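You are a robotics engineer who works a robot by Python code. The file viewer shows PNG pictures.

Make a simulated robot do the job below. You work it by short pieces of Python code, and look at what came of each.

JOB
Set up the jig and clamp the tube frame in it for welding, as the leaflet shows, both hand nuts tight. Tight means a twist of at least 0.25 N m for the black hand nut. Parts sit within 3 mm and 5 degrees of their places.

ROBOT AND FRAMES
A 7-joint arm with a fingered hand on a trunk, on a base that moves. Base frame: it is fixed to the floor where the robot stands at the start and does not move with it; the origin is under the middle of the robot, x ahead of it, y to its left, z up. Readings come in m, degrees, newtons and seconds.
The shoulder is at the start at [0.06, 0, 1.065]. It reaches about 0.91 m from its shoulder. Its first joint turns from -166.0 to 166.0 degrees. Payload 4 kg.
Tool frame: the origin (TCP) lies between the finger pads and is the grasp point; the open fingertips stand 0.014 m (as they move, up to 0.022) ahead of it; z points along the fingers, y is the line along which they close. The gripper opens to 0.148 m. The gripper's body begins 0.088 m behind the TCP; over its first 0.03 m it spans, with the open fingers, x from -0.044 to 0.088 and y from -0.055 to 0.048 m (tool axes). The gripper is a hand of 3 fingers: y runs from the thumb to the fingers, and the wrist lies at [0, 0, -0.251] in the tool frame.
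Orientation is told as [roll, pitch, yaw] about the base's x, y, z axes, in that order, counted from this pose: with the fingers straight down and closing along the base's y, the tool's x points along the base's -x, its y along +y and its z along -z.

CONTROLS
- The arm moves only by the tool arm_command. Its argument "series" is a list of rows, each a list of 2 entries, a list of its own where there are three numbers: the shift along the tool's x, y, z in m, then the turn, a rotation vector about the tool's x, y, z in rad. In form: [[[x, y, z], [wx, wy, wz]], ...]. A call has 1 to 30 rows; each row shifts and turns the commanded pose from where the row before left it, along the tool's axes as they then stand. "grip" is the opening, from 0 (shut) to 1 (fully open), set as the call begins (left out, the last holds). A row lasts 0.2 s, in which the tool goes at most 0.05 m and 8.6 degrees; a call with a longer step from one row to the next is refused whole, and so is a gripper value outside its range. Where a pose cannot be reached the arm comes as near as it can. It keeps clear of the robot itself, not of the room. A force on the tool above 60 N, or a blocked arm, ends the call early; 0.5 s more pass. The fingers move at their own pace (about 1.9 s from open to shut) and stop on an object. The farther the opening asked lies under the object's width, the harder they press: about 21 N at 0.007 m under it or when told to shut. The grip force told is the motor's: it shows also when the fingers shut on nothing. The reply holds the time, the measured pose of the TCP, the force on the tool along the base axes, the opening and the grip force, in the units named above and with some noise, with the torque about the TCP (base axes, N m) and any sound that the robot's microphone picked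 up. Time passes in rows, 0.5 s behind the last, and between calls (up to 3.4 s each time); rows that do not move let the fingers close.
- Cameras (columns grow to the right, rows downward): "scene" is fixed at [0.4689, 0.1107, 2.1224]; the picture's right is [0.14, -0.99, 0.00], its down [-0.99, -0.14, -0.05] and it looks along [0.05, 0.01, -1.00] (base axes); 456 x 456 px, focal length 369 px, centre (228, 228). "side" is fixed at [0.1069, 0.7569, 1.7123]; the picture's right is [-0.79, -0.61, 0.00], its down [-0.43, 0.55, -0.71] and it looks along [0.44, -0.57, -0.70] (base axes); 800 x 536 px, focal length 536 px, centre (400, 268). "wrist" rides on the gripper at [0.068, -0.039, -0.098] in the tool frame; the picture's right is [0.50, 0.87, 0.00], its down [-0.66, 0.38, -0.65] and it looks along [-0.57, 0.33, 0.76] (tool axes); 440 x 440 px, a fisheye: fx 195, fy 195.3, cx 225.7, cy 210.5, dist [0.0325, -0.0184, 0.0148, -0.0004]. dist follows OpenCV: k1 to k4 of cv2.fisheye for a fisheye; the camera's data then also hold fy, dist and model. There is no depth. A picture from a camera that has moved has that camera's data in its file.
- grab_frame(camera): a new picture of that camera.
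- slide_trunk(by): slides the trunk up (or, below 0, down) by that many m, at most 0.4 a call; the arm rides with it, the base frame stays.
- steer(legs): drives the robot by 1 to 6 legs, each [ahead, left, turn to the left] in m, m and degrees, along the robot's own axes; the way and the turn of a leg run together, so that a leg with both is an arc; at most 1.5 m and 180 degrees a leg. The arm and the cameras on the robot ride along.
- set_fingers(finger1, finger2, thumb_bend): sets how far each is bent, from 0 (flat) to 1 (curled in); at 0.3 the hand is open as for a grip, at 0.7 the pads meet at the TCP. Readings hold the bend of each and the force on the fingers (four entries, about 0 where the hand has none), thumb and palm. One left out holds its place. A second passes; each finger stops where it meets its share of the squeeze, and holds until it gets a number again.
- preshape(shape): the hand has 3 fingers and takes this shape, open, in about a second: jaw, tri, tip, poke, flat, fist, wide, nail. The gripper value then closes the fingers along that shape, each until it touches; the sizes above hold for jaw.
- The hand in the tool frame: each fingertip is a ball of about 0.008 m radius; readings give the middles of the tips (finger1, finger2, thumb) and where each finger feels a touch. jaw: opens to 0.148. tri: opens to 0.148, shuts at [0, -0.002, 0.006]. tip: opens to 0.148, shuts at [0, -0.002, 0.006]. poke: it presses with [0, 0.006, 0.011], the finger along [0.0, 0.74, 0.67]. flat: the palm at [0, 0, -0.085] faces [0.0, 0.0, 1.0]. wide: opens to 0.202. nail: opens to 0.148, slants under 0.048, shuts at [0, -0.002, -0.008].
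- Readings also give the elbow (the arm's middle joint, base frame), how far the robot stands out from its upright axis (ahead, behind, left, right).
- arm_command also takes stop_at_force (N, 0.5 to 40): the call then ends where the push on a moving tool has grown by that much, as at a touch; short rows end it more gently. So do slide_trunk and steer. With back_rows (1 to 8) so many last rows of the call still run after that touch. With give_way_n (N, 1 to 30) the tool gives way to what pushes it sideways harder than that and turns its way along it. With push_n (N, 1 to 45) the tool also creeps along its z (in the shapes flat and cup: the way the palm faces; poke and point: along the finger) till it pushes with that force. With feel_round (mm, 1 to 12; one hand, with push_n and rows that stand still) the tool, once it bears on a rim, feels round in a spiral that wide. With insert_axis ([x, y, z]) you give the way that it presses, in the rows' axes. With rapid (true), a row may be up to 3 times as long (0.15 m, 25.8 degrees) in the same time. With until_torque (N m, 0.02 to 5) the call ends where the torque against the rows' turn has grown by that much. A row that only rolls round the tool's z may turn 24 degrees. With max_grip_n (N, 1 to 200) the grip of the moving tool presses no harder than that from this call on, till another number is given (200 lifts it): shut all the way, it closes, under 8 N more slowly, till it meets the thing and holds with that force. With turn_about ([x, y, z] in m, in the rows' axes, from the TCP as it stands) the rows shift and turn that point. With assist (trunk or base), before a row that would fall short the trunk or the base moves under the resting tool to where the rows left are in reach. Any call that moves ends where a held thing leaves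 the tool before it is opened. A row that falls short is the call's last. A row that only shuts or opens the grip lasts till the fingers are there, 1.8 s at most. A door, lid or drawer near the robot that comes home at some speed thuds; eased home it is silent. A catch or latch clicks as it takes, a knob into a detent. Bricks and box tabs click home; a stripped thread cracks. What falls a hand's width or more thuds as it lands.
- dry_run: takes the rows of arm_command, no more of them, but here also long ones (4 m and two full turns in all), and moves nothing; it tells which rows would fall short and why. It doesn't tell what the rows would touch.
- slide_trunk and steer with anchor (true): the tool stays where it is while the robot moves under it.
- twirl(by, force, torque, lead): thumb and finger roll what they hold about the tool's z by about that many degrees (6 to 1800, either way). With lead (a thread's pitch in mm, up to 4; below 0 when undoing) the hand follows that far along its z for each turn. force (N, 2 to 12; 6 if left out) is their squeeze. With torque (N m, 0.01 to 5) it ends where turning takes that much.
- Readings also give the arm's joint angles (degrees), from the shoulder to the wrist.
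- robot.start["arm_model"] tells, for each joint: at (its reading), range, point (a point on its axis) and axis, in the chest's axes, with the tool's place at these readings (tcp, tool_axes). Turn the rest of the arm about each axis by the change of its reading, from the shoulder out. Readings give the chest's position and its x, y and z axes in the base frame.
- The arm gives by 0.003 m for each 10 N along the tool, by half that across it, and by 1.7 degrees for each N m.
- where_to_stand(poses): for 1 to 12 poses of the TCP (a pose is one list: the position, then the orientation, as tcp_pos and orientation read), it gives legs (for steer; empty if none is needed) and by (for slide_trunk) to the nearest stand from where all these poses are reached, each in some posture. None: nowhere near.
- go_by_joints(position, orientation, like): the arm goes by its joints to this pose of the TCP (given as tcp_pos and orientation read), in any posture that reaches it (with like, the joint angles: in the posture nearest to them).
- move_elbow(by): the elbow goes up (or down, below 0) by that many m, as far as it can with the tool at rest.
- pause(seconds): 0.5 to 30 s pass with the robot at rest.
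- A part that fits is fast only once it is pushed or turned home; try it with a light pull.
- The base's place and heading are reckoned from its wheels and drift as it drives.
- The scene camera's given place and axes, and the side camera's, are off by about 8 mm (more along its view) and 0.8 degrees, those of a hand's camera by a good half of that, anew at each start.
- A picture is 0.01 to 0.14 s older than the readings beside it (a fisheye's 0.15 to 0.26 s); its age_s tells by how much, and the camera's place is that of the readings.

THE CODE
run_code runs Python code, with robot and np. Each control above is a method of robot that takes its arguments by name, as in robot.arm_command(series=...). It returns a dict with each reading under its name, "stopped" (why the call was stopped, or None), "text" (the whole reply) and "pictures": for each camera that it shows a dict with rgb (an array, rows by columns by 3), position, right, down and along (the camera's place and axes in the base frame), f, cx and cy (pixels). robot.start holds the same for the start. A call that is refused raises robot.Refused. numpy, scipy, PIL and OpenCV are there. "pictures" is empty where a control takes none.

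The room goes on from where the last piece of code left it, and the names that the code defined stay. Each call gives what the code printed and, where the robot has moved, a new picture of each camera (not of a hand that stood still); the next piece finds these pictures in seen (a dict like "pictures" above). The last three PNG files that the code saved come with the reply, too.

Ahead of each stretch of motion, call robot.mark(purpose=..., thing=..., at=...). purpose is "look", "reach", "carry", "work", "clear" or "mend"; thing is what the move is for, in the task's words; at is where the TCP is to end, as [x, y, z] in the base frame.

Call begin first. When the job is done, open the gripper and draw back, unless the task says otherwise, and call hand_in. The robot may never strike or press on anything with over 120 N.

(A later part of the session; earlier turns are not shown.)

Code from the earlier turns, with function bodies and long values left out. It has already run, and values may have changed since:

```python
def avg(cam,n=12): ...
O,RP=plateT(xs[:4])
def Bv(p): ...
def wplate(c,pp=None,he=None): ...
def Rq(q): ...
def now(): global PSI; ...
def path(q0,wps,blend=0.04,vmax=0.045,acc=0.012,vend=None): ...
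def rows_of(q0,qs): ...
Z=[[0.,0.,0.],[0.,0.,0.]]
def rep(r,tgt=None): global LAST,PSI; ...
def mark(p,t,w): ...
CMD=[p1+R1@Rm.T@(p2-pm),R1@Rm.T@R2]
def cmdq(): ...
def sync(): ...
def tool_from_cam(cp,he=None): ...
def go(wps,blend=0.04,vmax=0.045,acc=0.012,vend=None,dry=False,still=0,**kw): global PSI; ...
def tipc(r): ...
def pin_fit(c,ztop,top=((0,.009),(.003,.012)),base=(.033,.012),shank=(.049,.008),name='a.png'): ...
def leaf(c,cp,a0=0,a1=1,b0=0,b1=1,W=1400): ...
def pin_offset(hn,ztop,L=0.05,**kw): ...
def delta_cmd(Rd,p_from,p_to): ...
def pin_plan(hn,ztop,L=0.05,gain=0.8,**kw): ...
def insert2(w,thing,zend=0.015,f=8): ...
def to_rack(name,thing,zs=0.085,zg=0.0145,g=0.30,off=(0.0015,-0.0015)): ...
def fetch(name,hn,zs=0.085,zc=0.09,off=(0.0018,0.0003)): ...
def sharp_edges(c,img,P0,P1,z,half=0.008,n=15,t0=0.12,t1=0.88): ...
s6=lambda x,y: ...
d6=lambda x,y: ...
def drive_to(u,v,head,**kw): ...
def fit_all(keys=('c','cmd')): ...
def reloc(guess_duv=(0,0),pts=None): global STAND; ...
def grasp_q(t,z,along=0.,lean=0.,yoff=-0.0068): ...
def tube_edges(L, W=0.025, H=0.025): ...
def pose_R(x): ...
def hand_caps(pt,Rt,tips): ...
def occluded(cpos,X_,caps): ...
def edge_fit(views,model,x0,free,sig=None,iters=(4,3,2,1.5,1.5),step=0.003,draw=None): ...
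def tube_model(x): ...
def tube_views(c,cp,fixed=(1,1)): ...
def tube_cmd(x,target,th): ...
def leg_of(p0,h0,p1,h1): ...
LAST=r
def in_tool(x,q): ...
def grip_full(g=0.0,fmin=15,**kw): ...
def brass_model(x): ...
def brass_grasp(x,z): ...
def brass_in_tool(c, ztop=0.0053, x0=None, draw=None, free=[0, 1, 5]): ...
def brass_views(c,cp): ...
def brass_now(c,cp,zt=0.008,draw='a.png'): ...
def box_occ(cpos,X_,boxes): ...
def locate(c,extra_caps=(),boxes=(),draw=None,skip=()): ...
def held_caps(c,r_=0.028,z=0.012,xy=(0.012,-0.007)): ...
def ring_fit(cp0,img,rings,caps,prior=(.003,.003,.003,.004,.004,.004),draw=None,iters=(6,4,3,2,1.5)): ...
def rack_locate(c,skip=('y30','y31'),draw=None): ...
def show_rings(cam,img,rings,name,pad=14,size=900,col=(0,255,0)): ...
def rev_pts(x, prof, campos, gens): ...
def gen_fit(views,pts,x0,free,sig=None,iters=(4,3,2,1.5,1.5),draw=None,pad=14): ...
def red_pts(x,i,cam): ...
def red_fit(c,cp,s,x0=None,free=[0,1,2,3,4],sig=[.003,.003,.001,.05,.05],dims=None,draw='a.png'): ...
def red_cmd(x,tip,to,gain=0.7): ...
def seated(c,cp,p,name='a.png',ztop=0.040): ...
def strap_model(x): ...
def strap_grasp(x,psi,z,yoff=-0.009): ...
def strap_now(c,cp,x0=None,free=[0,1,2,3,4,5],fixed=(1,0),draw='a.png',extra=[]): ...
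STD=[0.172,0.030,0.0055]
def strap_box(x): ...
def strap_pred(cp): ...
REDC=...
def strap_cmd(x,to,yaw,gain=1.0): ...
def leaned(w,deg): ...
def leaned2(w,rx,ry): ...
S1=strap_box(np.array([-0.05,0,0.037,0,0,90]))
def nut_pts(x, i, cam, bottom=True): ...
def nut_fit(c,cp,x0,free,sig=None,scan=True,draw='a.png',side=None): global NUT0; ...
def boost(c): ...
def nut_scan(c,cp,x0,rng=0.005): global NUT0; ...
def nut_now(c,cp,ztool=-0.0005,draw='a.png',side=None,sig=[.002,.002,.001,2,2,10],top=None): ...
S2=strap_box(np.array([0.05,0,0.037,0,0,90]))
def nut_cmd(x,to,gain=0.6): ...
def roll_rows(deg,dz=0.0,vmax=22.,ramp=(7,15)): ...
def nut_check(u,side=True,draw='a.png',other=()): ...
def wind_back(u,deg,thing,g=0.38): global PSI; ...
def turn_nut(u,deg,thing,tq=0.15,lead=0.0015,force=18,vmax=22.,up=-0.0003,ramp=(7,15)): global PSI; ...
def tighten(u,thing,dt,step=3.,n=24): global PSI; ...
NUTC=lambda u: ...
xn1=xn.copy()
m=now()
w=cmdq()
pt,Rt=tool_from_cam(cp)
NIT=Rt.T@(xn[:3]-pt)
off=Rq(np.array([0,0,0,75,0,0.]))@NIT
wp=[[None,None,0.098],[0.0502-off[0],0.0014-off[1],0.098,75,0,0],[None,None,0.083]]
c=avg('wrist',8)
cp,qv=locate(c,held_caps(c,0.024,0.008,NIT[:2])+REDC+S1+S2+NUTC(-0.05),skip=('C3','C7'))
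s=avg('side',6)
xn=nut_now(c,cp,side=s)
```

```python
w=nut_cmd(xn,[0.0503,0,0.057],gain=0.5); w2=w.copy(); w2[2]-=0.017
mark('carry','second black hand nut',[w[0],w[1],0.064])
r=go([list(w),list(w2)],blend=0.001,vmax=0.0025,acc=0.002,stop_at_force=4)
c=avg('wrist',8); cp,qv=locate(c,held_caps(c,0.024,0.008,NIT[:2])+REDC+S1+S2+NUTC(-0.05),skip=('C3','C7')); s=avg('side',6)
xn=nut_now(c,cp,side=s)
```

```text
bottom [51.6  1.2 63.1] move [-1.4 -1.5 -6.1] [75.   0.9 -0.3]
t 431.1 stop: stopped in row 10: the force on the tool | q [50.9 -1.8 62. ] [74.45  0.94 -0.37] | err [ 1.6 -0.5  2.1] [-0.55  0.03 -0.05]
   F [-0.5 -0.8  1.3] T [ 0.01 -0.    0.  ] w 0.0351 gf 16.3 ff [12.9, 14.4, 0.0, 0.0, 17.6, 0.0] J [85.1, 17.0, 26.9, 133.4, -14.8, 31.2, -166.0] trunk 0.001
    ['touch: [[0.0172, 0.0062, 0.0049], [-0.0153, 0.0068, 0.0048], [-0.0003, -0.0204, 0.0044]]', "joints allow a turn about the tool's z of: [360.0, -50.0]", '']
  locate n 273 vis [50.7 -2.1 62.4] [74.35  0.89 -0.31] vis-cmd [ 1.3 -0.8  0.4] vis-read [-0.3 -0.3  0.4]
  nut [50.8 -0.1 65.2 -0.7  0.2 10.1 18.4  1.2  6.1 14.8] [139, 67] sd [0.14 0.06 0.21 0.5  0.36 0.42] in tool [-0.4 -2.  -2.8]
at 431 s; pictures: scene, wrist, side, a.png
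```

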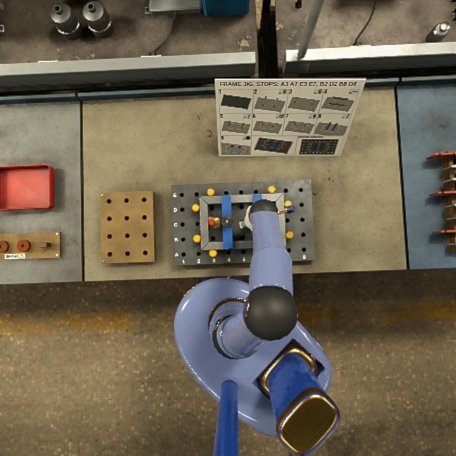

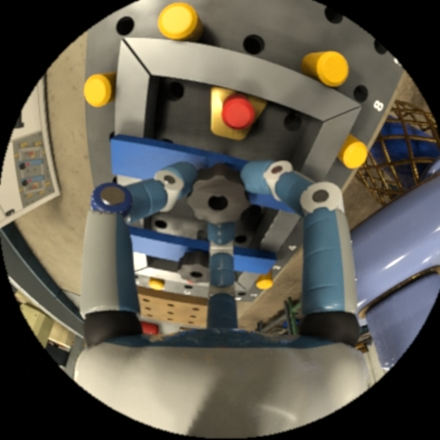

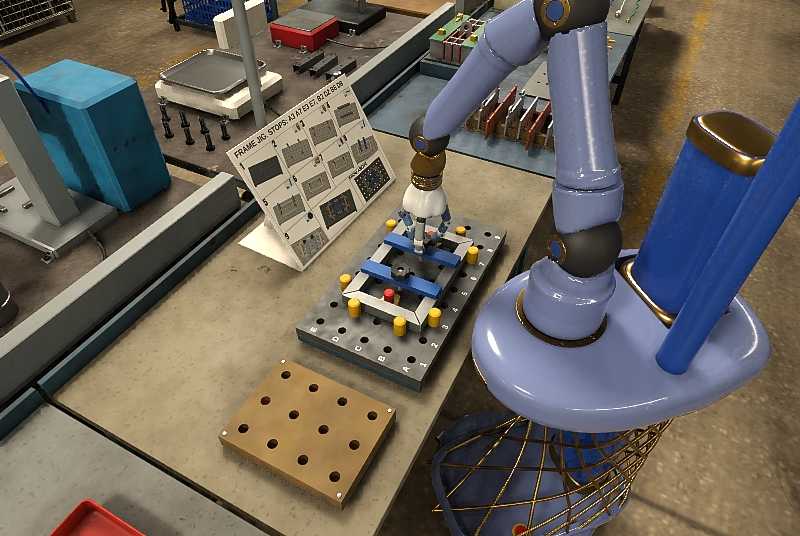

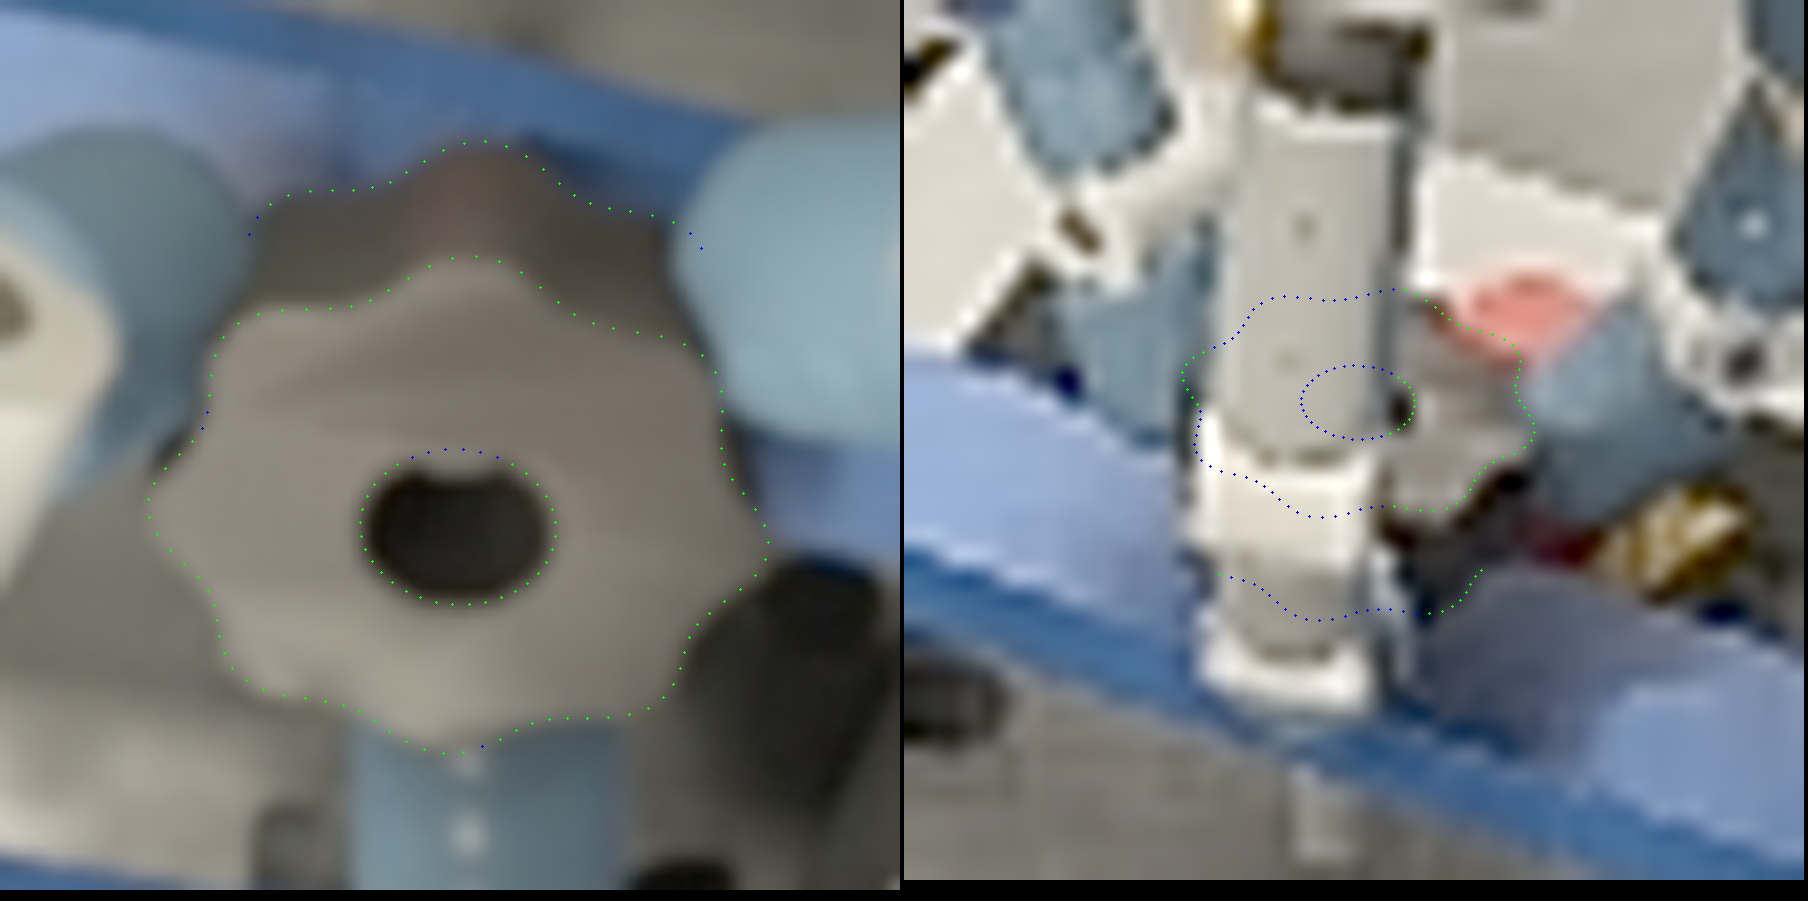

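```python
pt,Rt=tool_from_cam(cp); NIT=Rt.T@(xn[:3]-[0.0003,0,0]-pt); print(np.round(NIT*1000,1))
rows=roll_rows(380,0.001)+[Z]
d=robot.dry_run(series=rows)['text']; print(d); assert 'every row is in reach' in d
mark('work','second black hand nut',[0.05,0,0.061])
psi0=now()[3]
r=robot.arm_command(series=rows,turn_about=[float(NIT[0]),float(NIT[1]),0.0],push_n=3,until_torque=0.2)
PSI=psi0-380; sync(); rep(r); print(np.round(np.array(LAST['fingertips'])*1000,1))
c,cp,qv,xn=nut_check(0.05,other=NUTC(-0.05))
```

```text
[-0.7 -1.9 -2.8]
every row is in reach
fingertips at the last pose, as now bent (base frame): [[0.568, 0.04, 0.954], [0.586, 0.076, 0.954], [0.61, 0.042, 0.954]]
t 435.6 stop: None | q [50.1  0.2 59.8] [-305.96    0.77   -0.41] 
   F [-1.2 -0.4  2.6] T [-0.05 -0.02  0.02] w 0.0359 gf 16.5 ff [12.9, 13.3, 0.1, 0.1, 17.8, 0.0] J [6.4, 29.1, -61.9, 133.2, 42.3, 39.3, 161.2] trunk 0.001
    ['touch: [[0.017, 0.007, 0.0048], [-0.0154, 0.0077, 0.0052], [0.0001, -0.0208, 0.0053]]', "joints allow a turn about the tool's z of: [30.0, -360.0]"]
[[ 21.8   9.5   4.9]
 [-19.3  11.    4.8]
 [  0.3 -25.1   4.7]]
  locate n 306 vis [49.9 -2.1 60.6] [-305.55    0.54   -0.31] vis-cmd [-0.2 -2.2  0.8] vis-read [-0.2 -2.2  0.8]
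  nut [50.7 -0.1 63.4  0.8 -0.3 35.2 18.4  1.2  6.1 14.8] [143, 112] sd [0.13 0.07 0.17 0.54 0.39 0.48] in tool [-0.5 -2.1 -2.8]
at 436 s; pictures: scene, wrist, side, a.png
```

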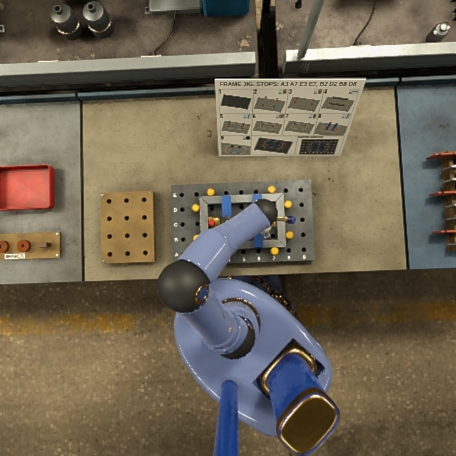

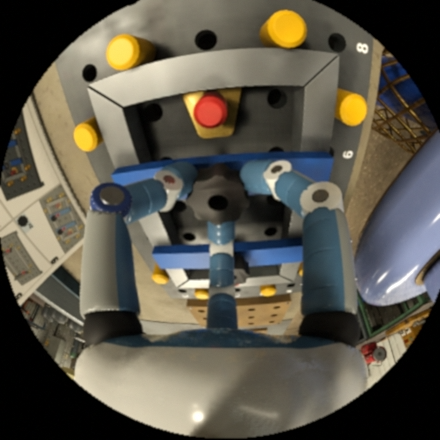

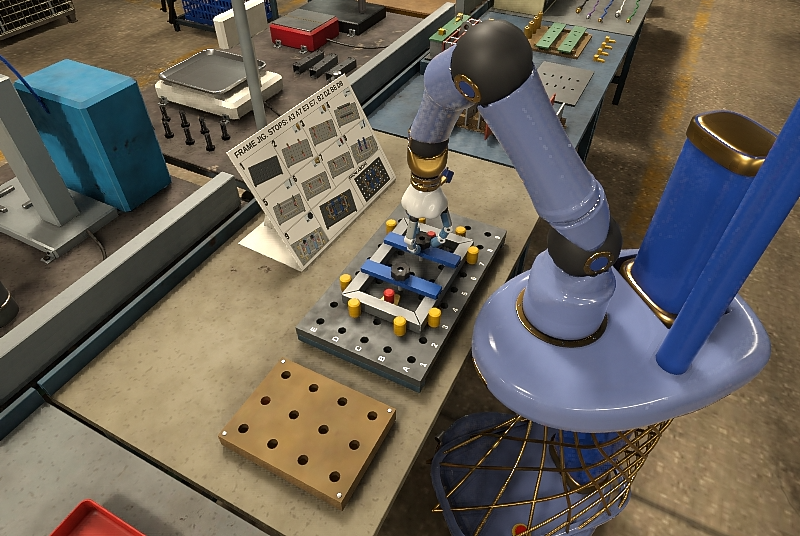

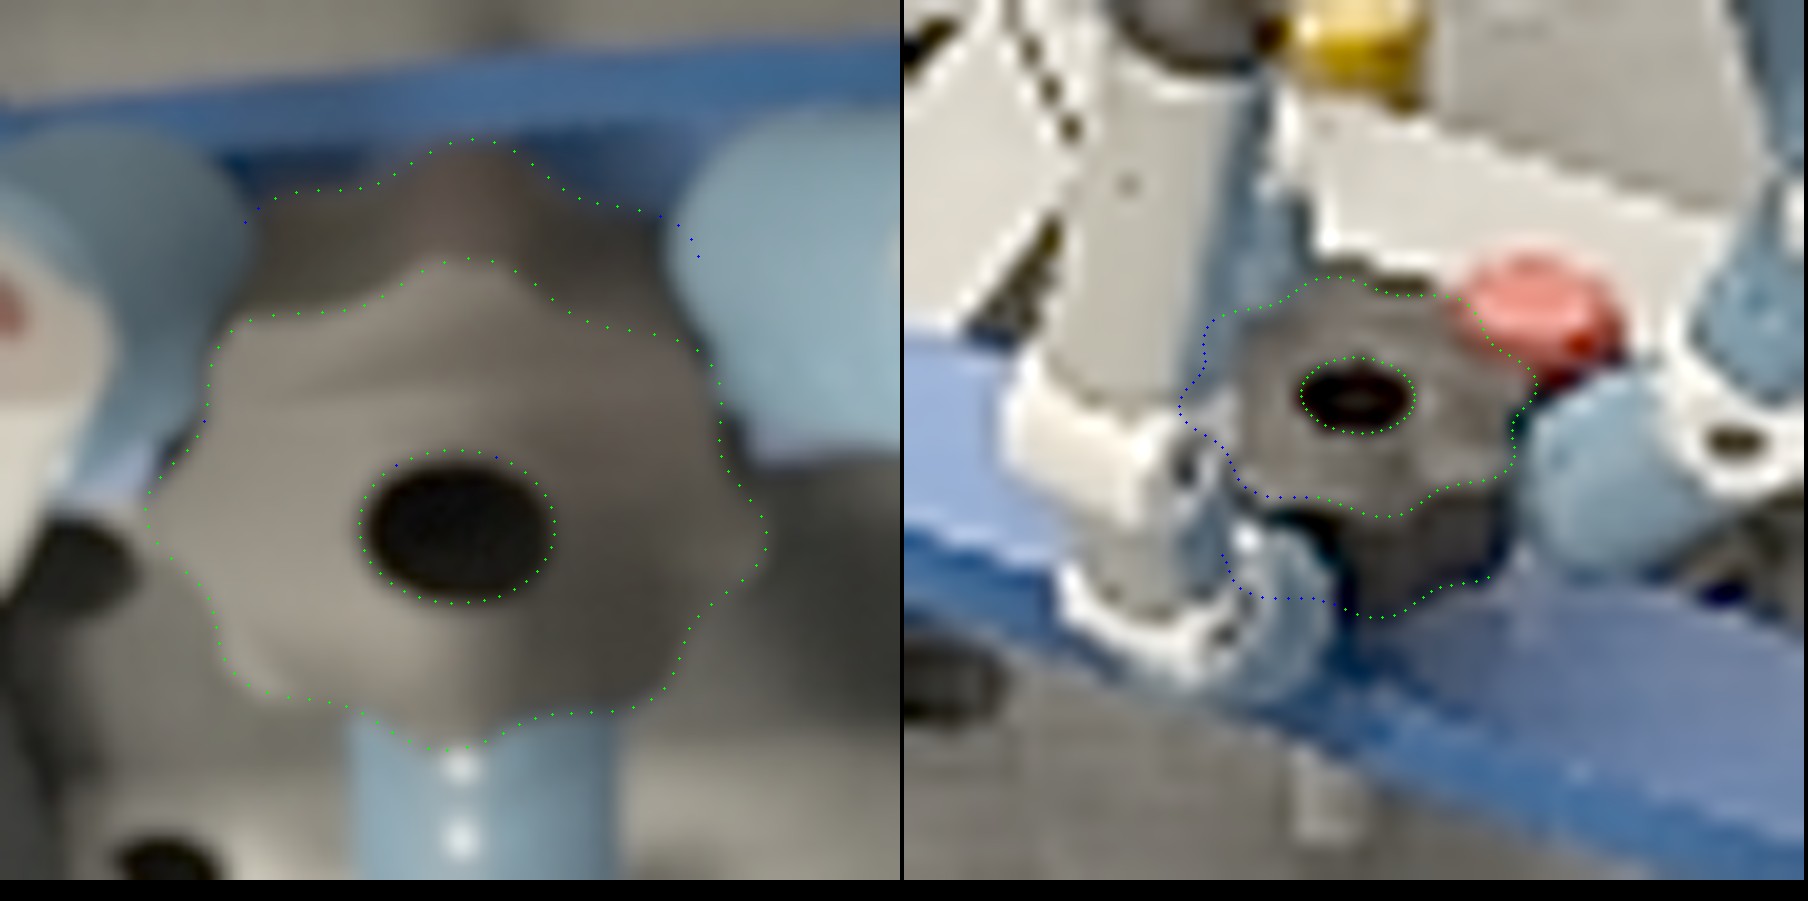

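```python
xn[2]+=0.001
r=wind_back(0.0505,388,'second black hand nut')
c,cp,qv,xn=nut_check(0.05,draw=None,other=NUTC(-0.05))
assert not r['stopped']
r=turn_nut(0.05,392,'second black hand nut')
c,cp,qv,xn=nut_check(0.05,other=NUTC(-0.05))
```

```text
t 441.4 stop: None | q [50.4  0.3 63.8] [82.54  0.21 -0.16] | err [-0.3 -1.9 -0.1] [ 0.49 -0.13 -0.  ]
   F [-0.4  0.6 -0.1] T [0.   0.01 0.  ] w 0.0561 gf 0.1 ff [0.0, 0.1, 0.1, 0.0, 0.0, 0.1] J [88.5, 18.1, 30.8, 132.2, -17.2, 33.0, -171.9] trunk 0.001
    ["joints allow a turn about the tool's z of: [360.0, -40.0]"]
  locate n 286 vis [51.   0.1 63.6] [81.16  0.1  -0.12] vis-cmd [ 0.3 -2.1 -0.3] vis-read [ 0.6 -0.2 -0.3]
  nut [50.7  0.2 63.7 -1.3  0.3 36.5 18.4  1.2  6.1 14.8] [149, 62] sd [0.14 0.07 0.21 0.46 0.34 0.4 ] in tool [-0.3 -0.  -0.1]
t 447.9 stop: None | q [50.3  0.7 61.4] [-309.58    0.19   -0.07] | err [-0.2 -1.6 -0.8] [ 0.38 -0.15  0.08]
   F [ 0.8 -1.1  0.6] T [-0.04 -0.    0.03] w 0.0346 gf 17.8 ff [19.3, 14.4, 0.0, 0.0, 15.8, 0.0] J [9.7, 27.5, -58.1, 132.2, 38.6, 38.9, 168.3] trunk 0.001
    ['touch: [[0.017, 0.0093, 0.006], [-0.0149, 0.0096, 0.0053], [0.0007, -0.0183, 0.0048]]', "joints allow a turn about the tool's z of: [30.0, -360.0]"]
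   turned 391.6 tips [[20.8, 13.0, 6.4], [-20.2, 12.2, 5.2], [0.2, -23.7, 5.7]]
  locate n 296 vis [51.1  0.9 61.4] [-309.61    0.17   -0.01] vis-cmd [ 0.7 -1.4 -0.8] vis-read [0.8 0.2 0. ]
  nut [50.8 -0.2 62.1  0.7 -0.5  5.4 18.4  1.2  6.1 14.8] [141, 126] sd [0.15 0.08 0.21 0.59 0.35 0.54] in tool [ 0.4  1.1 -0.7]
at 448 s; pictures: scene, wrist, side, a.png
```

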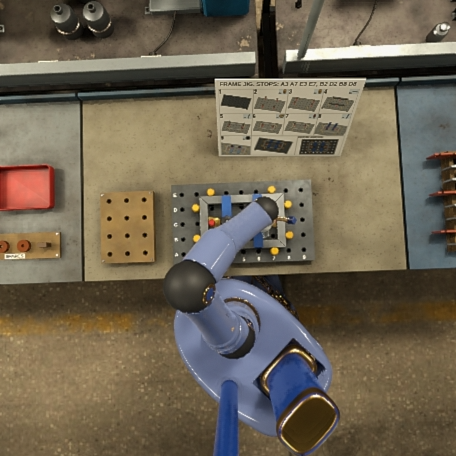

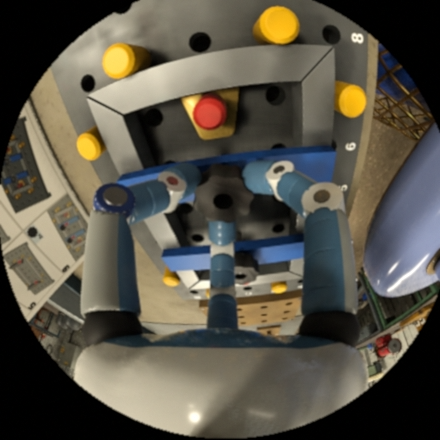

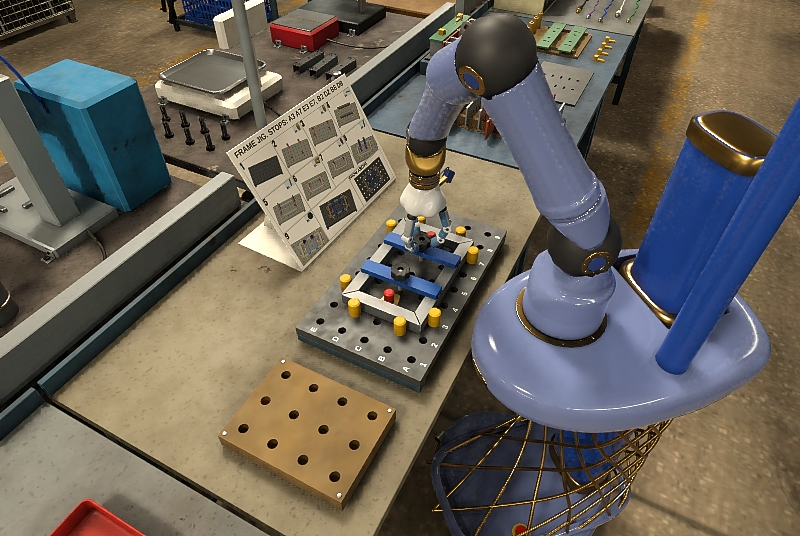

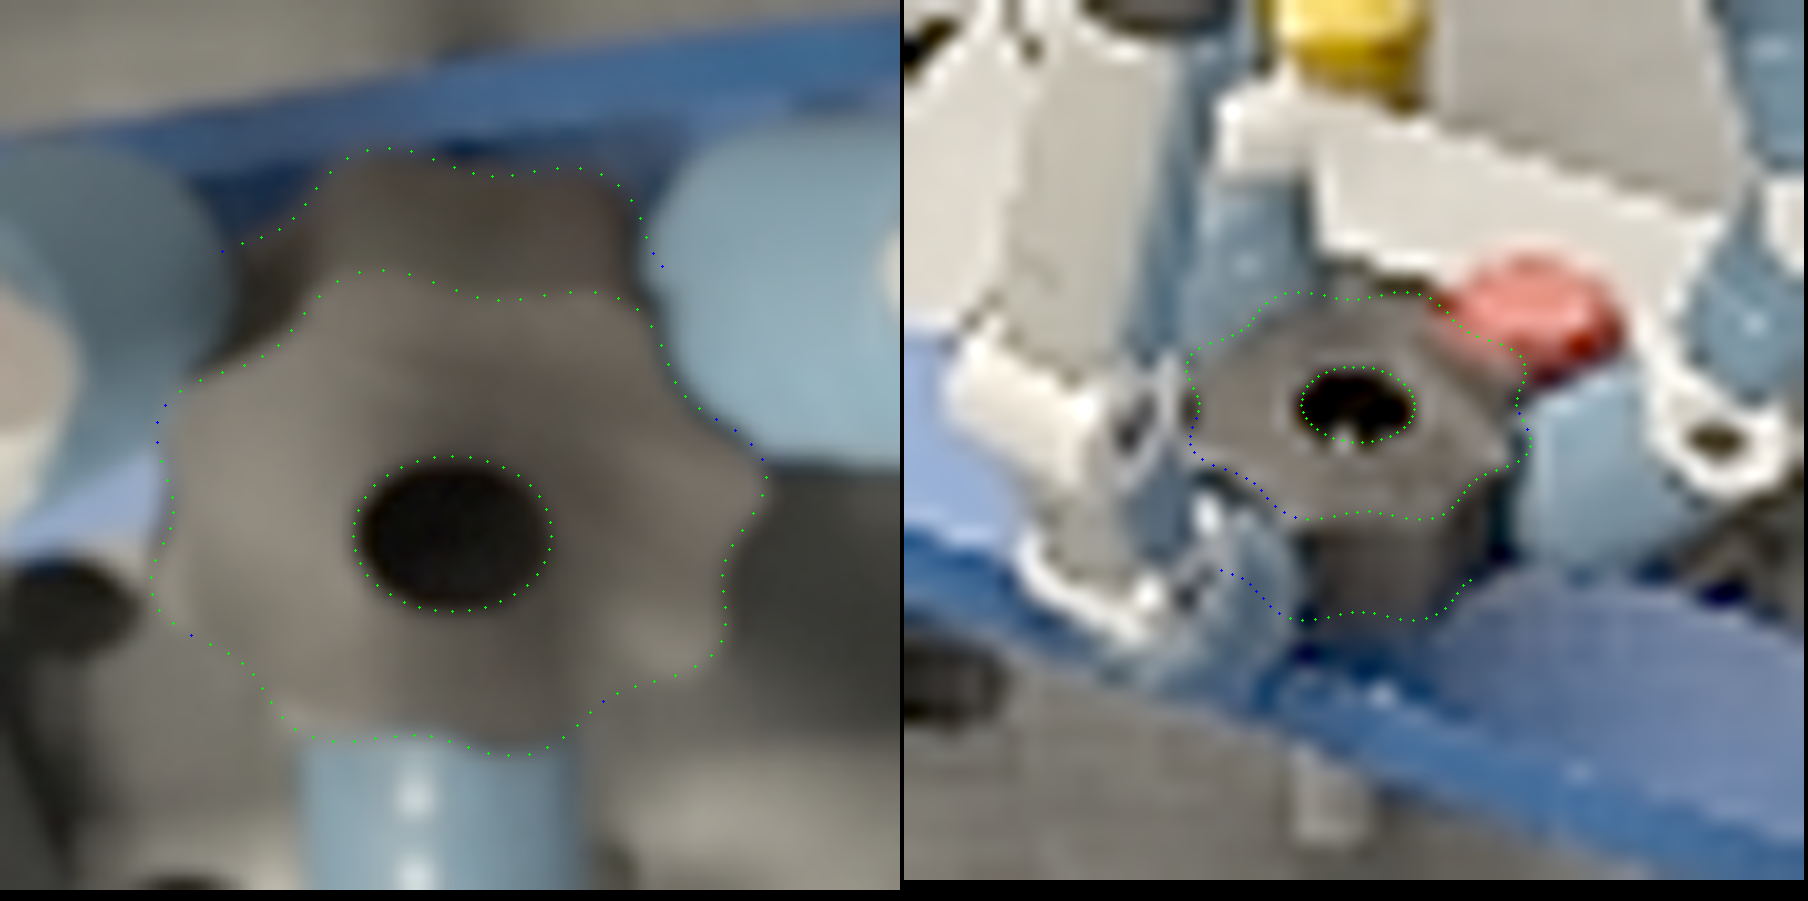

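```python
xn[2]+=0.001
r=wind_back(0.0508,392,'second black hand nut')
c,cp,qv,xn=nut_check(0.05,draw=None,other=NUTC(-0.05))
assert not r['stopped']
r=turn_nut(0.05,392,'second black hand nut')
c,cp,qv,xn=nut_check(0.05,other=NUTC(-0.05),draw=None)
```

```text
t 453.9 stop: None | q [50.8 -0.2 64.8] [82.48  0.04 -0.33] | err [ 0.7 -1.6  0.6] [ 0.44 -0.15 -0.19]
   F [-0.3  0.5 -0.2] T [0.01 0.05 0.02] w 0.0563 gf 0.1 ff [0.1, 0.1, 0.0, 0.0, 0.0, 0.0] J [88.0, 17.9, 30.5, 132.2, -16.8, 33.3, -171.9] trunk 0.001
    ["joints allow a turn about the tool's z of: [360.0, -40.0]"]
  locate n 289 vis [50.9 -0.4 63.6] [81.93 -0.05 -0.17] vis-cmd [ 0.7 -1.8 -0.6] vis-read [ 0.  -0.2 -1.2]
  nut [50.6  0.2 61.9 -1.9  0.5  5.8 18.4  1.2  6.1 14.8] [152, 64] sd [0.13 0.07 0.21 0.47 0.34 0.37] in tool [-0.3 -0.6  1.7]
t 460.1 stop: None | q [51.1  1.3 60.7] [-310.11    0.14   -0.23] | err [ 1.1 -0.6 -0.6] [-0.16 -0.06 -0.09]
   F [ 3.1 -0.4  0. ] T [0.01 0.03 0.07] w 0.0352 gf 18.3 ff [17.6, 16.2, 0.1, 0.0, 15.4, 0.1] J [10.7, 26.9, -56.8, 132.3, 37.5, 38.1, 169.8] trunk 0.001
    ['touch: [[0.0156, 0.0113, 0.0056], [-0.016, 0.0103, 0.0044], [-0.0018, -0.0191, 0.0049]]', "joints allow a turn about the tool's z of: [30.0, -360.0]"]
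   turned 392.2 tips [[21.2, 12.8, 4.9], [-20.3, 11.8, 5.3], [0.1, -24.2, 5.1]]
  locate n 287 vis [51.4 -0.1 60.8] [-310.27    0.08   -0.1 ] vis-cmd [ 1.5 -1.9 -0.5] vis-read [ 0.3 -1.4  0.1]
  nut [50.6 -0.2 60.2  0.9 -0.1 18.1 18.4  1.2  6.1 14.8] [138, 119] sd [0.13 0.07 0.17 0.51 0.37 0.48] in tool [-0.6  0.6  0.6]
at 460 s; pictures: scene, wrist, side
```

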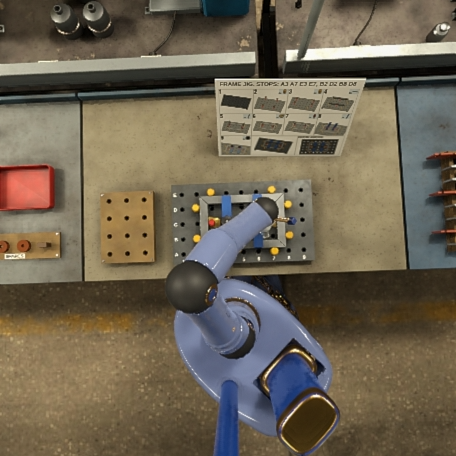

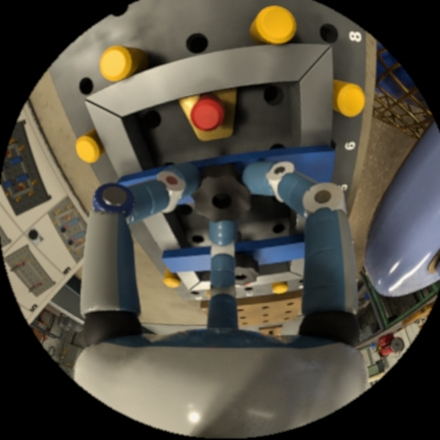

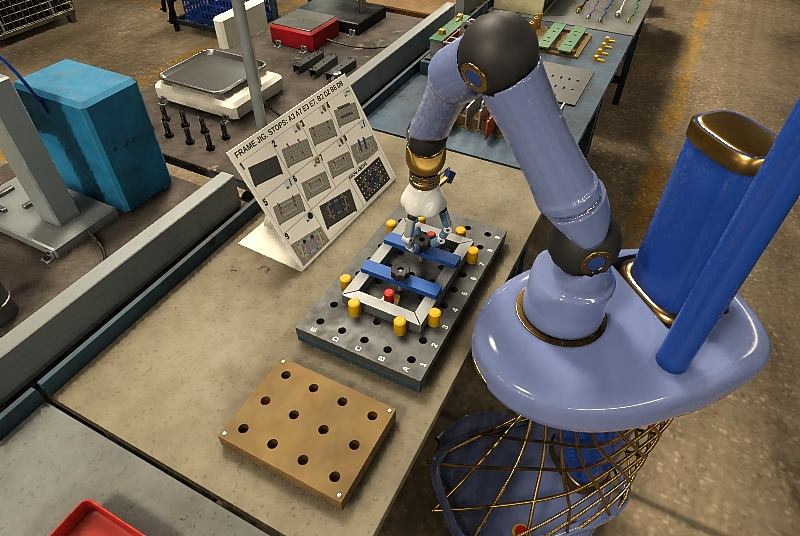

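```python
xn[2]+=0.0012
r=wind_back(0.0508,392,'second black hand nut')
c,cp,qv,xn=nut_check(0.05,draw=None,other=NUTC(-0.05))
assert not r['stopped']
_rr=roll_rows
def roll_rows(deg,dz=0.0,vmax=22.,ramp=None):
    a=np.array([7,15]+[22]*10+[12]*12+[6],float); a*=deg/a.sum(); return [[[0,0,float(dz*k/deg)],[0,0,float(np.radians(k))]] for k in a]
try: r=turn_nut(0.05,392,'second black hand nut',tq=0.2,force=21,up=0.0)
finally: roll_rows=_rr
c,cp,qv,xn=nut_check(0.05,other=NUTC(-0.05))
```

```text
t 465.9 stop: None | q [48.6  0.3 62.7] [82.56  0.04  0.12] | err [-0.8 -1.6  0.5] [ 0.51 -0.1   0.19]
   F [-0.   0.5  0.3] T [ 0.01  0.02 -0.02] w 0.0568 gf 0.0 ff [0.0, 0.1, 0.0, 0.0, 0.0, 0.1] J [90.8, 19.0, 33.7, 132.1, -19.0, 33.4, -169.9] trunk 0.001
    ["joints allow a turn about the tool's z of: [360.0, -40.0]"]
  locate n 271 vis [49.7  1.3 62.3] [81.56 -0.07  0.15] vis-cmd [ 0.4 -0.6  0.1] vis-read [ 1.2  1.  -0.4]
  nut [50.9  0.4 60.8 -0.7  0.7 18.2 18.4  1.2  6.1 14.8] [152, 56] sd [0.14 0.07 0.22 0.47 0.35 0.38] in tool [1.3 0.7 1.5]
t 472.6 stop: stopped in row 27: the torque grew by the amount asked; the commanded pose is now the measured one | q [48.6  0.7 59.7] [-275.18    0.32   -0.09] 
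   F [-0.4 -0.4 -0.5] T [-0.03 -0.02  0.16] w 0.0341 gf 21.3 ff [16.9, 19.5, 0.1, 0.0, 21.1, 0.0] J [23.2, 21.3, -41.5, 132.6, 25.8, 33.6, 145.7] trunk 0.0
    ['touch: [[0.0182, 0.009, 0.0043], [-0.0157, 0.009, 0.0053], [-0.0004, -0.0194, 0.0051]]', "joints allow a turn about the tool's z of: [60.0, -360.0]", 'stopped in row 27: the torque grew by the amount asked; the commanded pose is now the measured one']
   turned 357.2 tips [[20.4, 12.4, 5.0], [-18.8, 12.0, 4.6], [-0.9, -24.4, 4.7]]
  locate n 242 vis [49.3  0.3 59.2] [-276.4     0.24    0.  ] vis-cmd [ 0.7 -0.4 -0.4] vis-read [ 0.7 -0.4 -0.4]
  nut [50.6  0.3 58.9 -0.5  0.7 23.8 18.4  1.2  6.1 14.8] [135, 57] sd [0.13 0.08 0.2  0.48 0.36 0.44] in tool [ 1.2 -0.1  0.4]
at 473 s; pictures: scene, wrist, side, a.png
```

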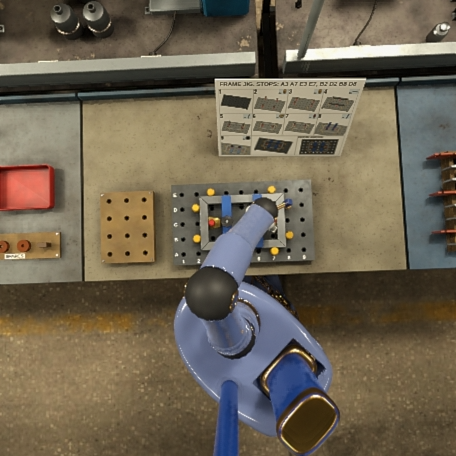

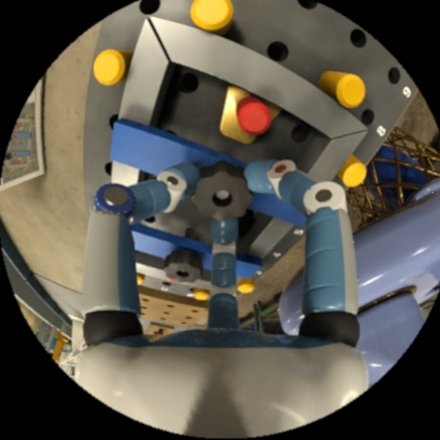

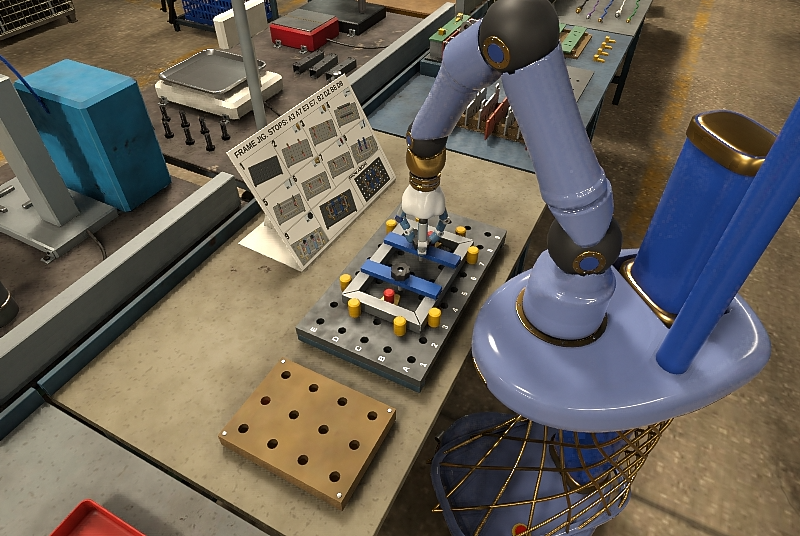

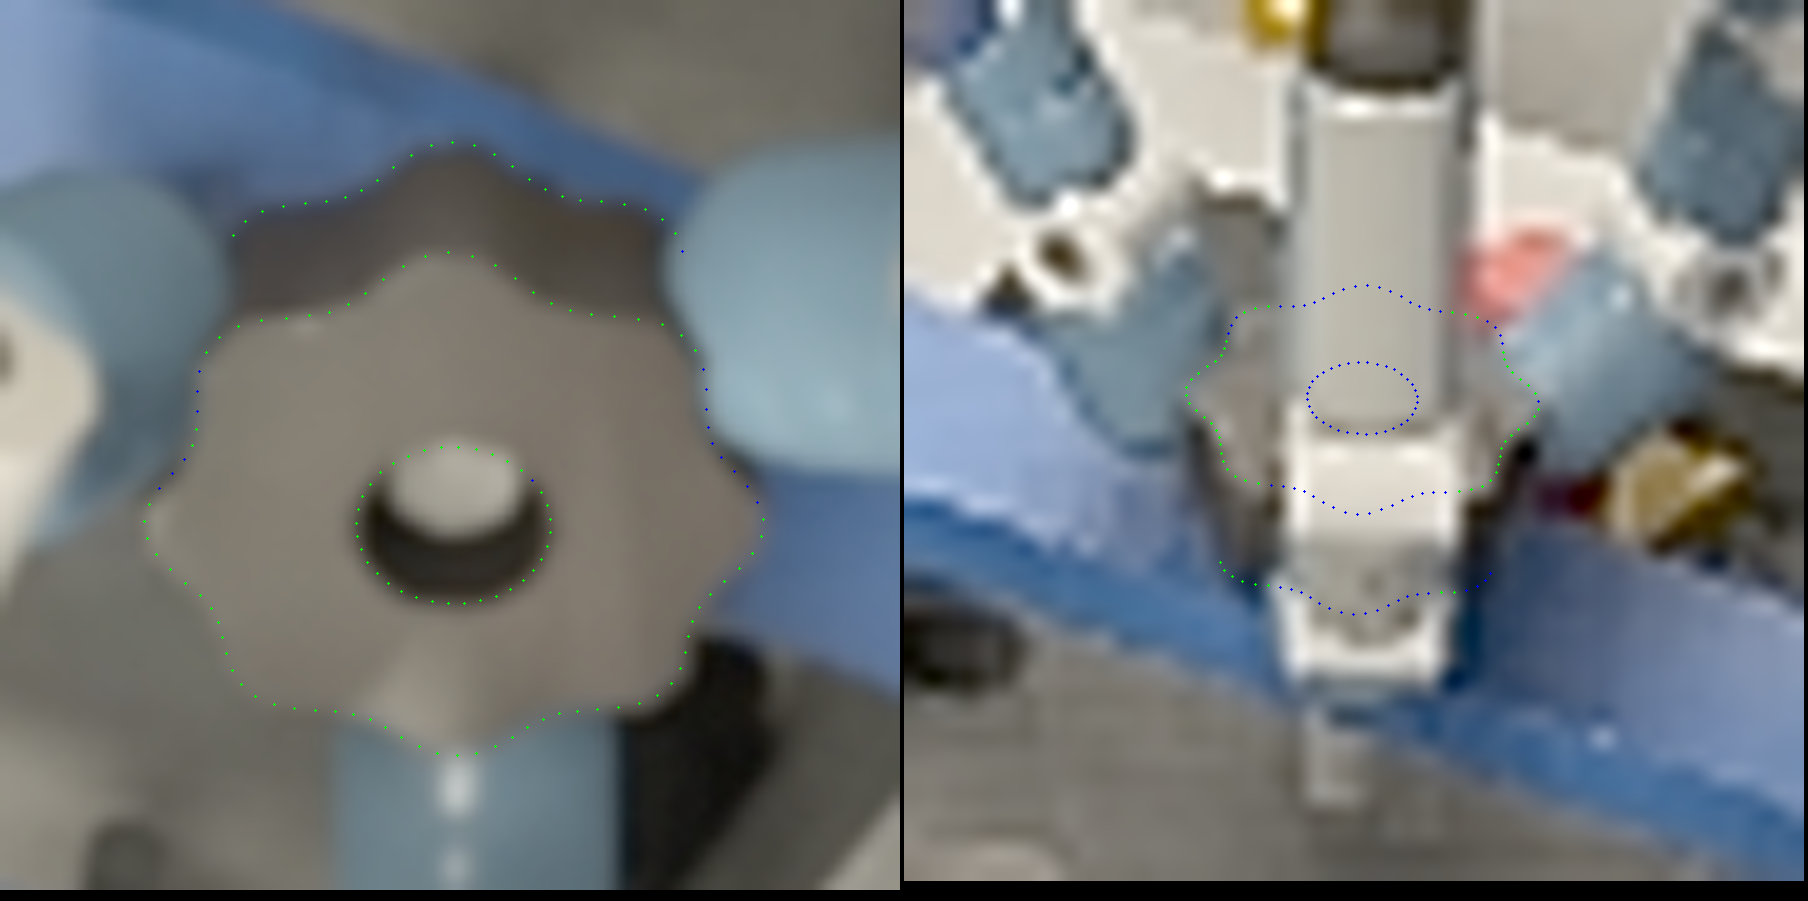

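```python
r=tighten(0.05,'second black hand nut',0.30,n=10)
c,cp,qv,xn=nut_check(0.05,other=NUTC(-0.05),draw=None)
x_,_=strap_now(c,cp,np.r_[0.05,0,0.037,0,0,-90,STD],free=[0,1,5],fixed=(1,0),extra=NUTC(0.05),draw=None)
```

```text
t 474.1 stop: stopped in row 4: the torque grew by the amount asked; the commanded pose is now the measured one | q [48.1  0.3 59.2] [-283.93    0.21   -0.12] 
   F [ 0.  -0.4  0.7] T [0.   0.01 0.39] w 0.0341 gf 21.3 ff [18.4, 18.6, 0.0, 0.0, 22.4, 0.0] J [20.9, 21.9, -43.9, 132.6, 27.5, 34.0, 153.1] trunk 0.0
    ['touch: [[0.0192, 0.0078, 0.0043], [-0.0145, 0.0094, 0.0052], [-0.0002, -0.019, 0.0051]]', "joints allow a turn about the tool's z of: [50.0, -360.0]", 'stopped in row 4: the torque grew by the amount asked; the commanded pose is now the measured one']
   turned 8.8 tips [[23.1, 10.5, 4.8], [-18.2, 13.8, 4.8], [-0.9, -24.4, 4.7]]
  locate n 260 vis [48.8  0.3 59. ] [-283.98    0.15   -0.15] vis-cmd [ 0.7 -0.  -0.3] vis-read [ 0.7 -0.  -0.3]
  nut [50.6  0.1 58.8 -0.1  0.4 20.  18.4  1.2  6.1 14.8] [134, 60] sd [0.12 0.07 0.18 0.47 0.35 0.42] in tool [ 1.8 -0.3  0.2]
  strap [ 50.3  -0.9  37.    0.    0.  -90.9 172.   30.    5.5] [76, 158] sd [0.06 0.09 0.06] in tool [ 1.7  0.8 22. ]
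at 474 s; pictures: scene, wrist, side
```

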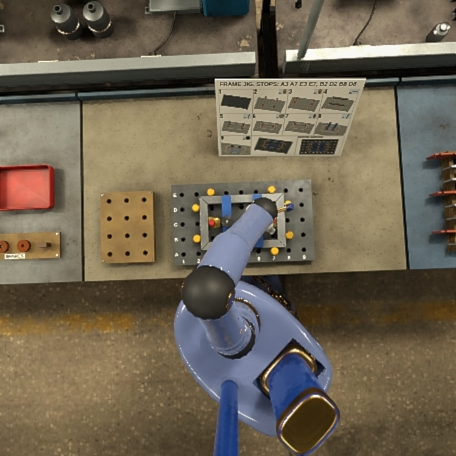

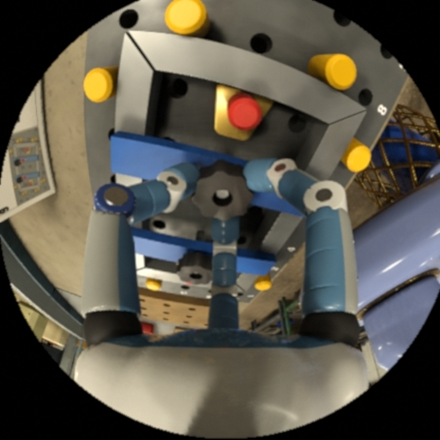

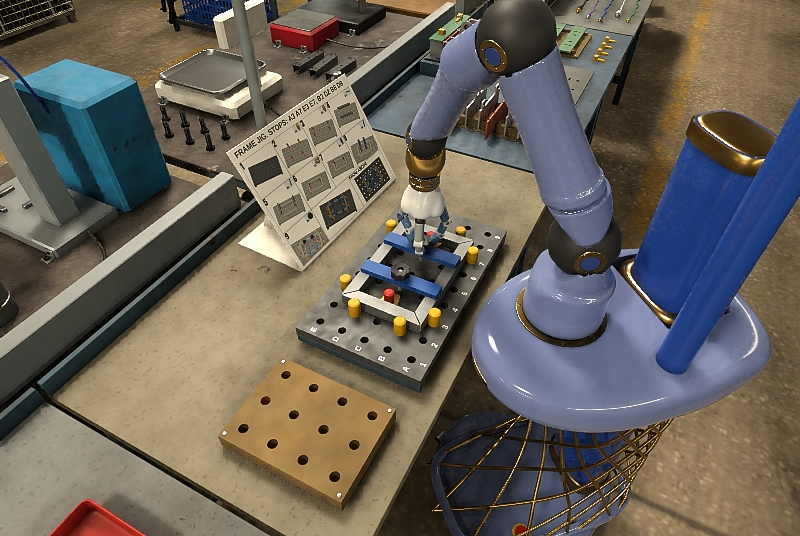

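```python
w=[-0.0505,0.0003,0.0603,-240,0,0]
wp=[[None,None,0.092],[w[0],w[1],0.092,-240,0,0],w]
mark('reach','first black hand nut',w[:3])
q0=cmdq(); qs=path(q0,wp,[0.012,0.012],0.035,0.01,0.004); pre=np.array([q0+[0,0,1e-4*k,0.6*k,0,0] for k in(1,2,3)]); pre[:,3]=q0[3]
rows=rows_of(q0,np.vstack([pre,qs]))+[Z]*2; print(len(rows),robot.dry_run(series=rows)['text'])
r=robot.arm_command(series=rows,grip=0.40); assert not r['stopped'],r['text']
CMD[0],CMD[1]=Bv(qs[-1][:3]),RP@Rq(qs[-1]); rep(r,qs[-1])
xn2=xn.copy(); xn=xn1.copy(); c,cp,qv,xn=nut_check(-0.05,other=NUTC(0.05),draw=None)
```

```text
19 every row is in reach
fingertips at the last pose, as now bent (base frame): [[0.578, 0.127, 0.953], [0.551, 0.158, 0.953], [0.591, 0.167, 0.953]]
t 479.0 stop: None | q [-49.3   0.9  59.8] [-240.8    -0.04   -0.03] | err [ 1.2  0.6 -0.5] [-0.8  -0.04 -0.03]
   F [ 0.3 -0.2 -0.3] T [-0.    0.03  0.  ] w 0.0598 gf 0.0 ff [0.0, 0.1, 0.0, 0.0, 0.0, 0.0] J [10.8, 18.2, -35.3, 134.4, 19.8, 32.2, 134.2] trunk 0.0
    ['mean force: [-0.13, 0.52, -0.27]', "joints allow a turn about the tool's z of: [80.0, -360.0]"]
  locate n 290 vis [-49.5   1.6  60.2] [-240.92   -0.02    0.07] vis-cmd [ 1.   1.3 -0.1] vis-read [-0.2  0.7  0.4]
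  nut [-49.7   0.3  58.6  -0.9   1.5   1.7  18.4   1.2   6.1  14.8] [151, 147] sd [0.07 0.09 0.14 0.36 0.48 0.42] in tool [-0.8  1.   1.6]
at 479 s; pictures: scene, wrist, side
```

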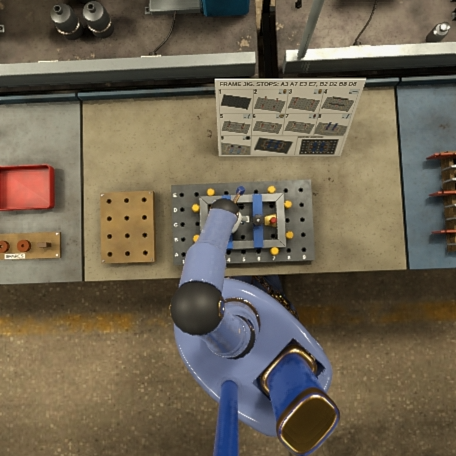

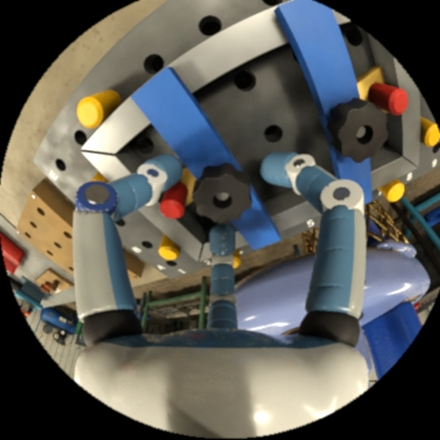

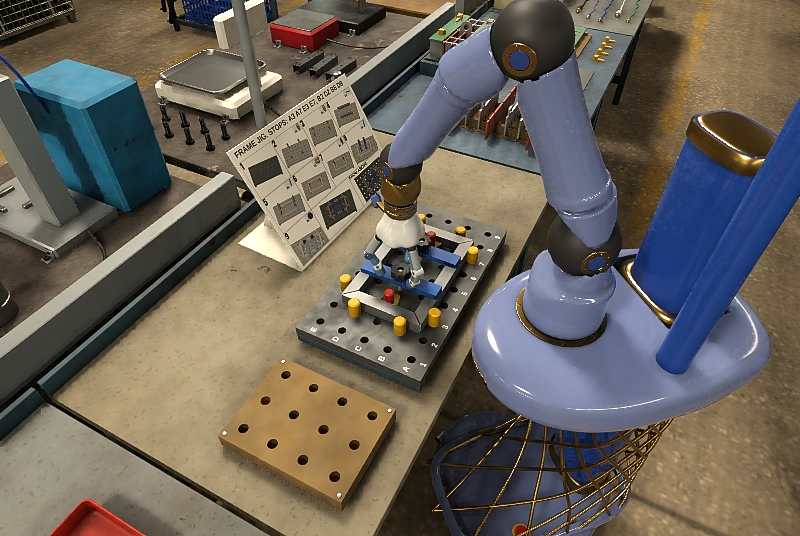

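```python
q0=cmdq(); w=q0.copy(); w[:2]+=(xn[:2]-qv[:2])*0.7; w[2]-=0.0012
rows=rows_of(q0,np.array([q0+(w-q0)*t for t in(0.3,0.5,0.7,0.8,0.9,1)]))+[[[0,0,0],[0,0,float(np.radians(2.))]]]*14
mark('work','first black hand nut',w[:3]); r=robot.arm_command(series=rows,grip=0.0,max_grip_n=21,until_torque=0.42)
PSI=q0[3]-10; sync(); rep(r); print('turned',round(q0[3]-now()[3],1),np.round(np.array(LAST['fingertips'])*1000,1).tolist())
c,cp,qv,xn=nut_check(-0.05,other=NUTC(0.05),draw=None)
```

```text
t 483.6 stop: stopped in row 12: the torque grew by the amount asked; the commanded pose is now the measured one | q [-50.5   1.1  60.5] [-249.97    0.27   -0.37] 
   F [1.2 0.1 0.4] T [-0.   -0.01  0.46] w 0.0345 gf 20.9 ff [21.4, 19.9, 0.1, 0.0, 18.3, 0.0] J [8.2, 18.8, -37.7, 134.6, 21.2, 31.8, 142.4] trunk 0.0
    ['touch: [[0.0187, 0.0096, 0.0049], [-0.0165, 0.0096, 0.0052], [0.0001, -0.0181, 0.0051]]', "joints allow a turn about the tool's z of: [70.0, -360.0]", 'stopped in row 12: the torque grew by the amount asked; the commanded pose is now the measured one']
turned 10.0 [[23.0, 11.4, 5.2], [-19.2, 13.7, 5.7], [-0.2, -22.8, 5.1]]
  locate n 286 vis [-50.2   1.7  59.4] [-249.79    0.34   -0.05] vis-cmd [ 0.3  0.6 -1. ] vis-read [ 0.3  0.6 -1. ]
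  nut [-49.5   0.3  58.5  -0.5   1.4  -0.3  18.4   1.2   6.1  14.8] [136, 97] sd [0.08 0.09 0.15 0.37 0.5  0.41] in tool [0.1 1.6 0.9]
at 484 s; pictures: scene, wrist, side
```

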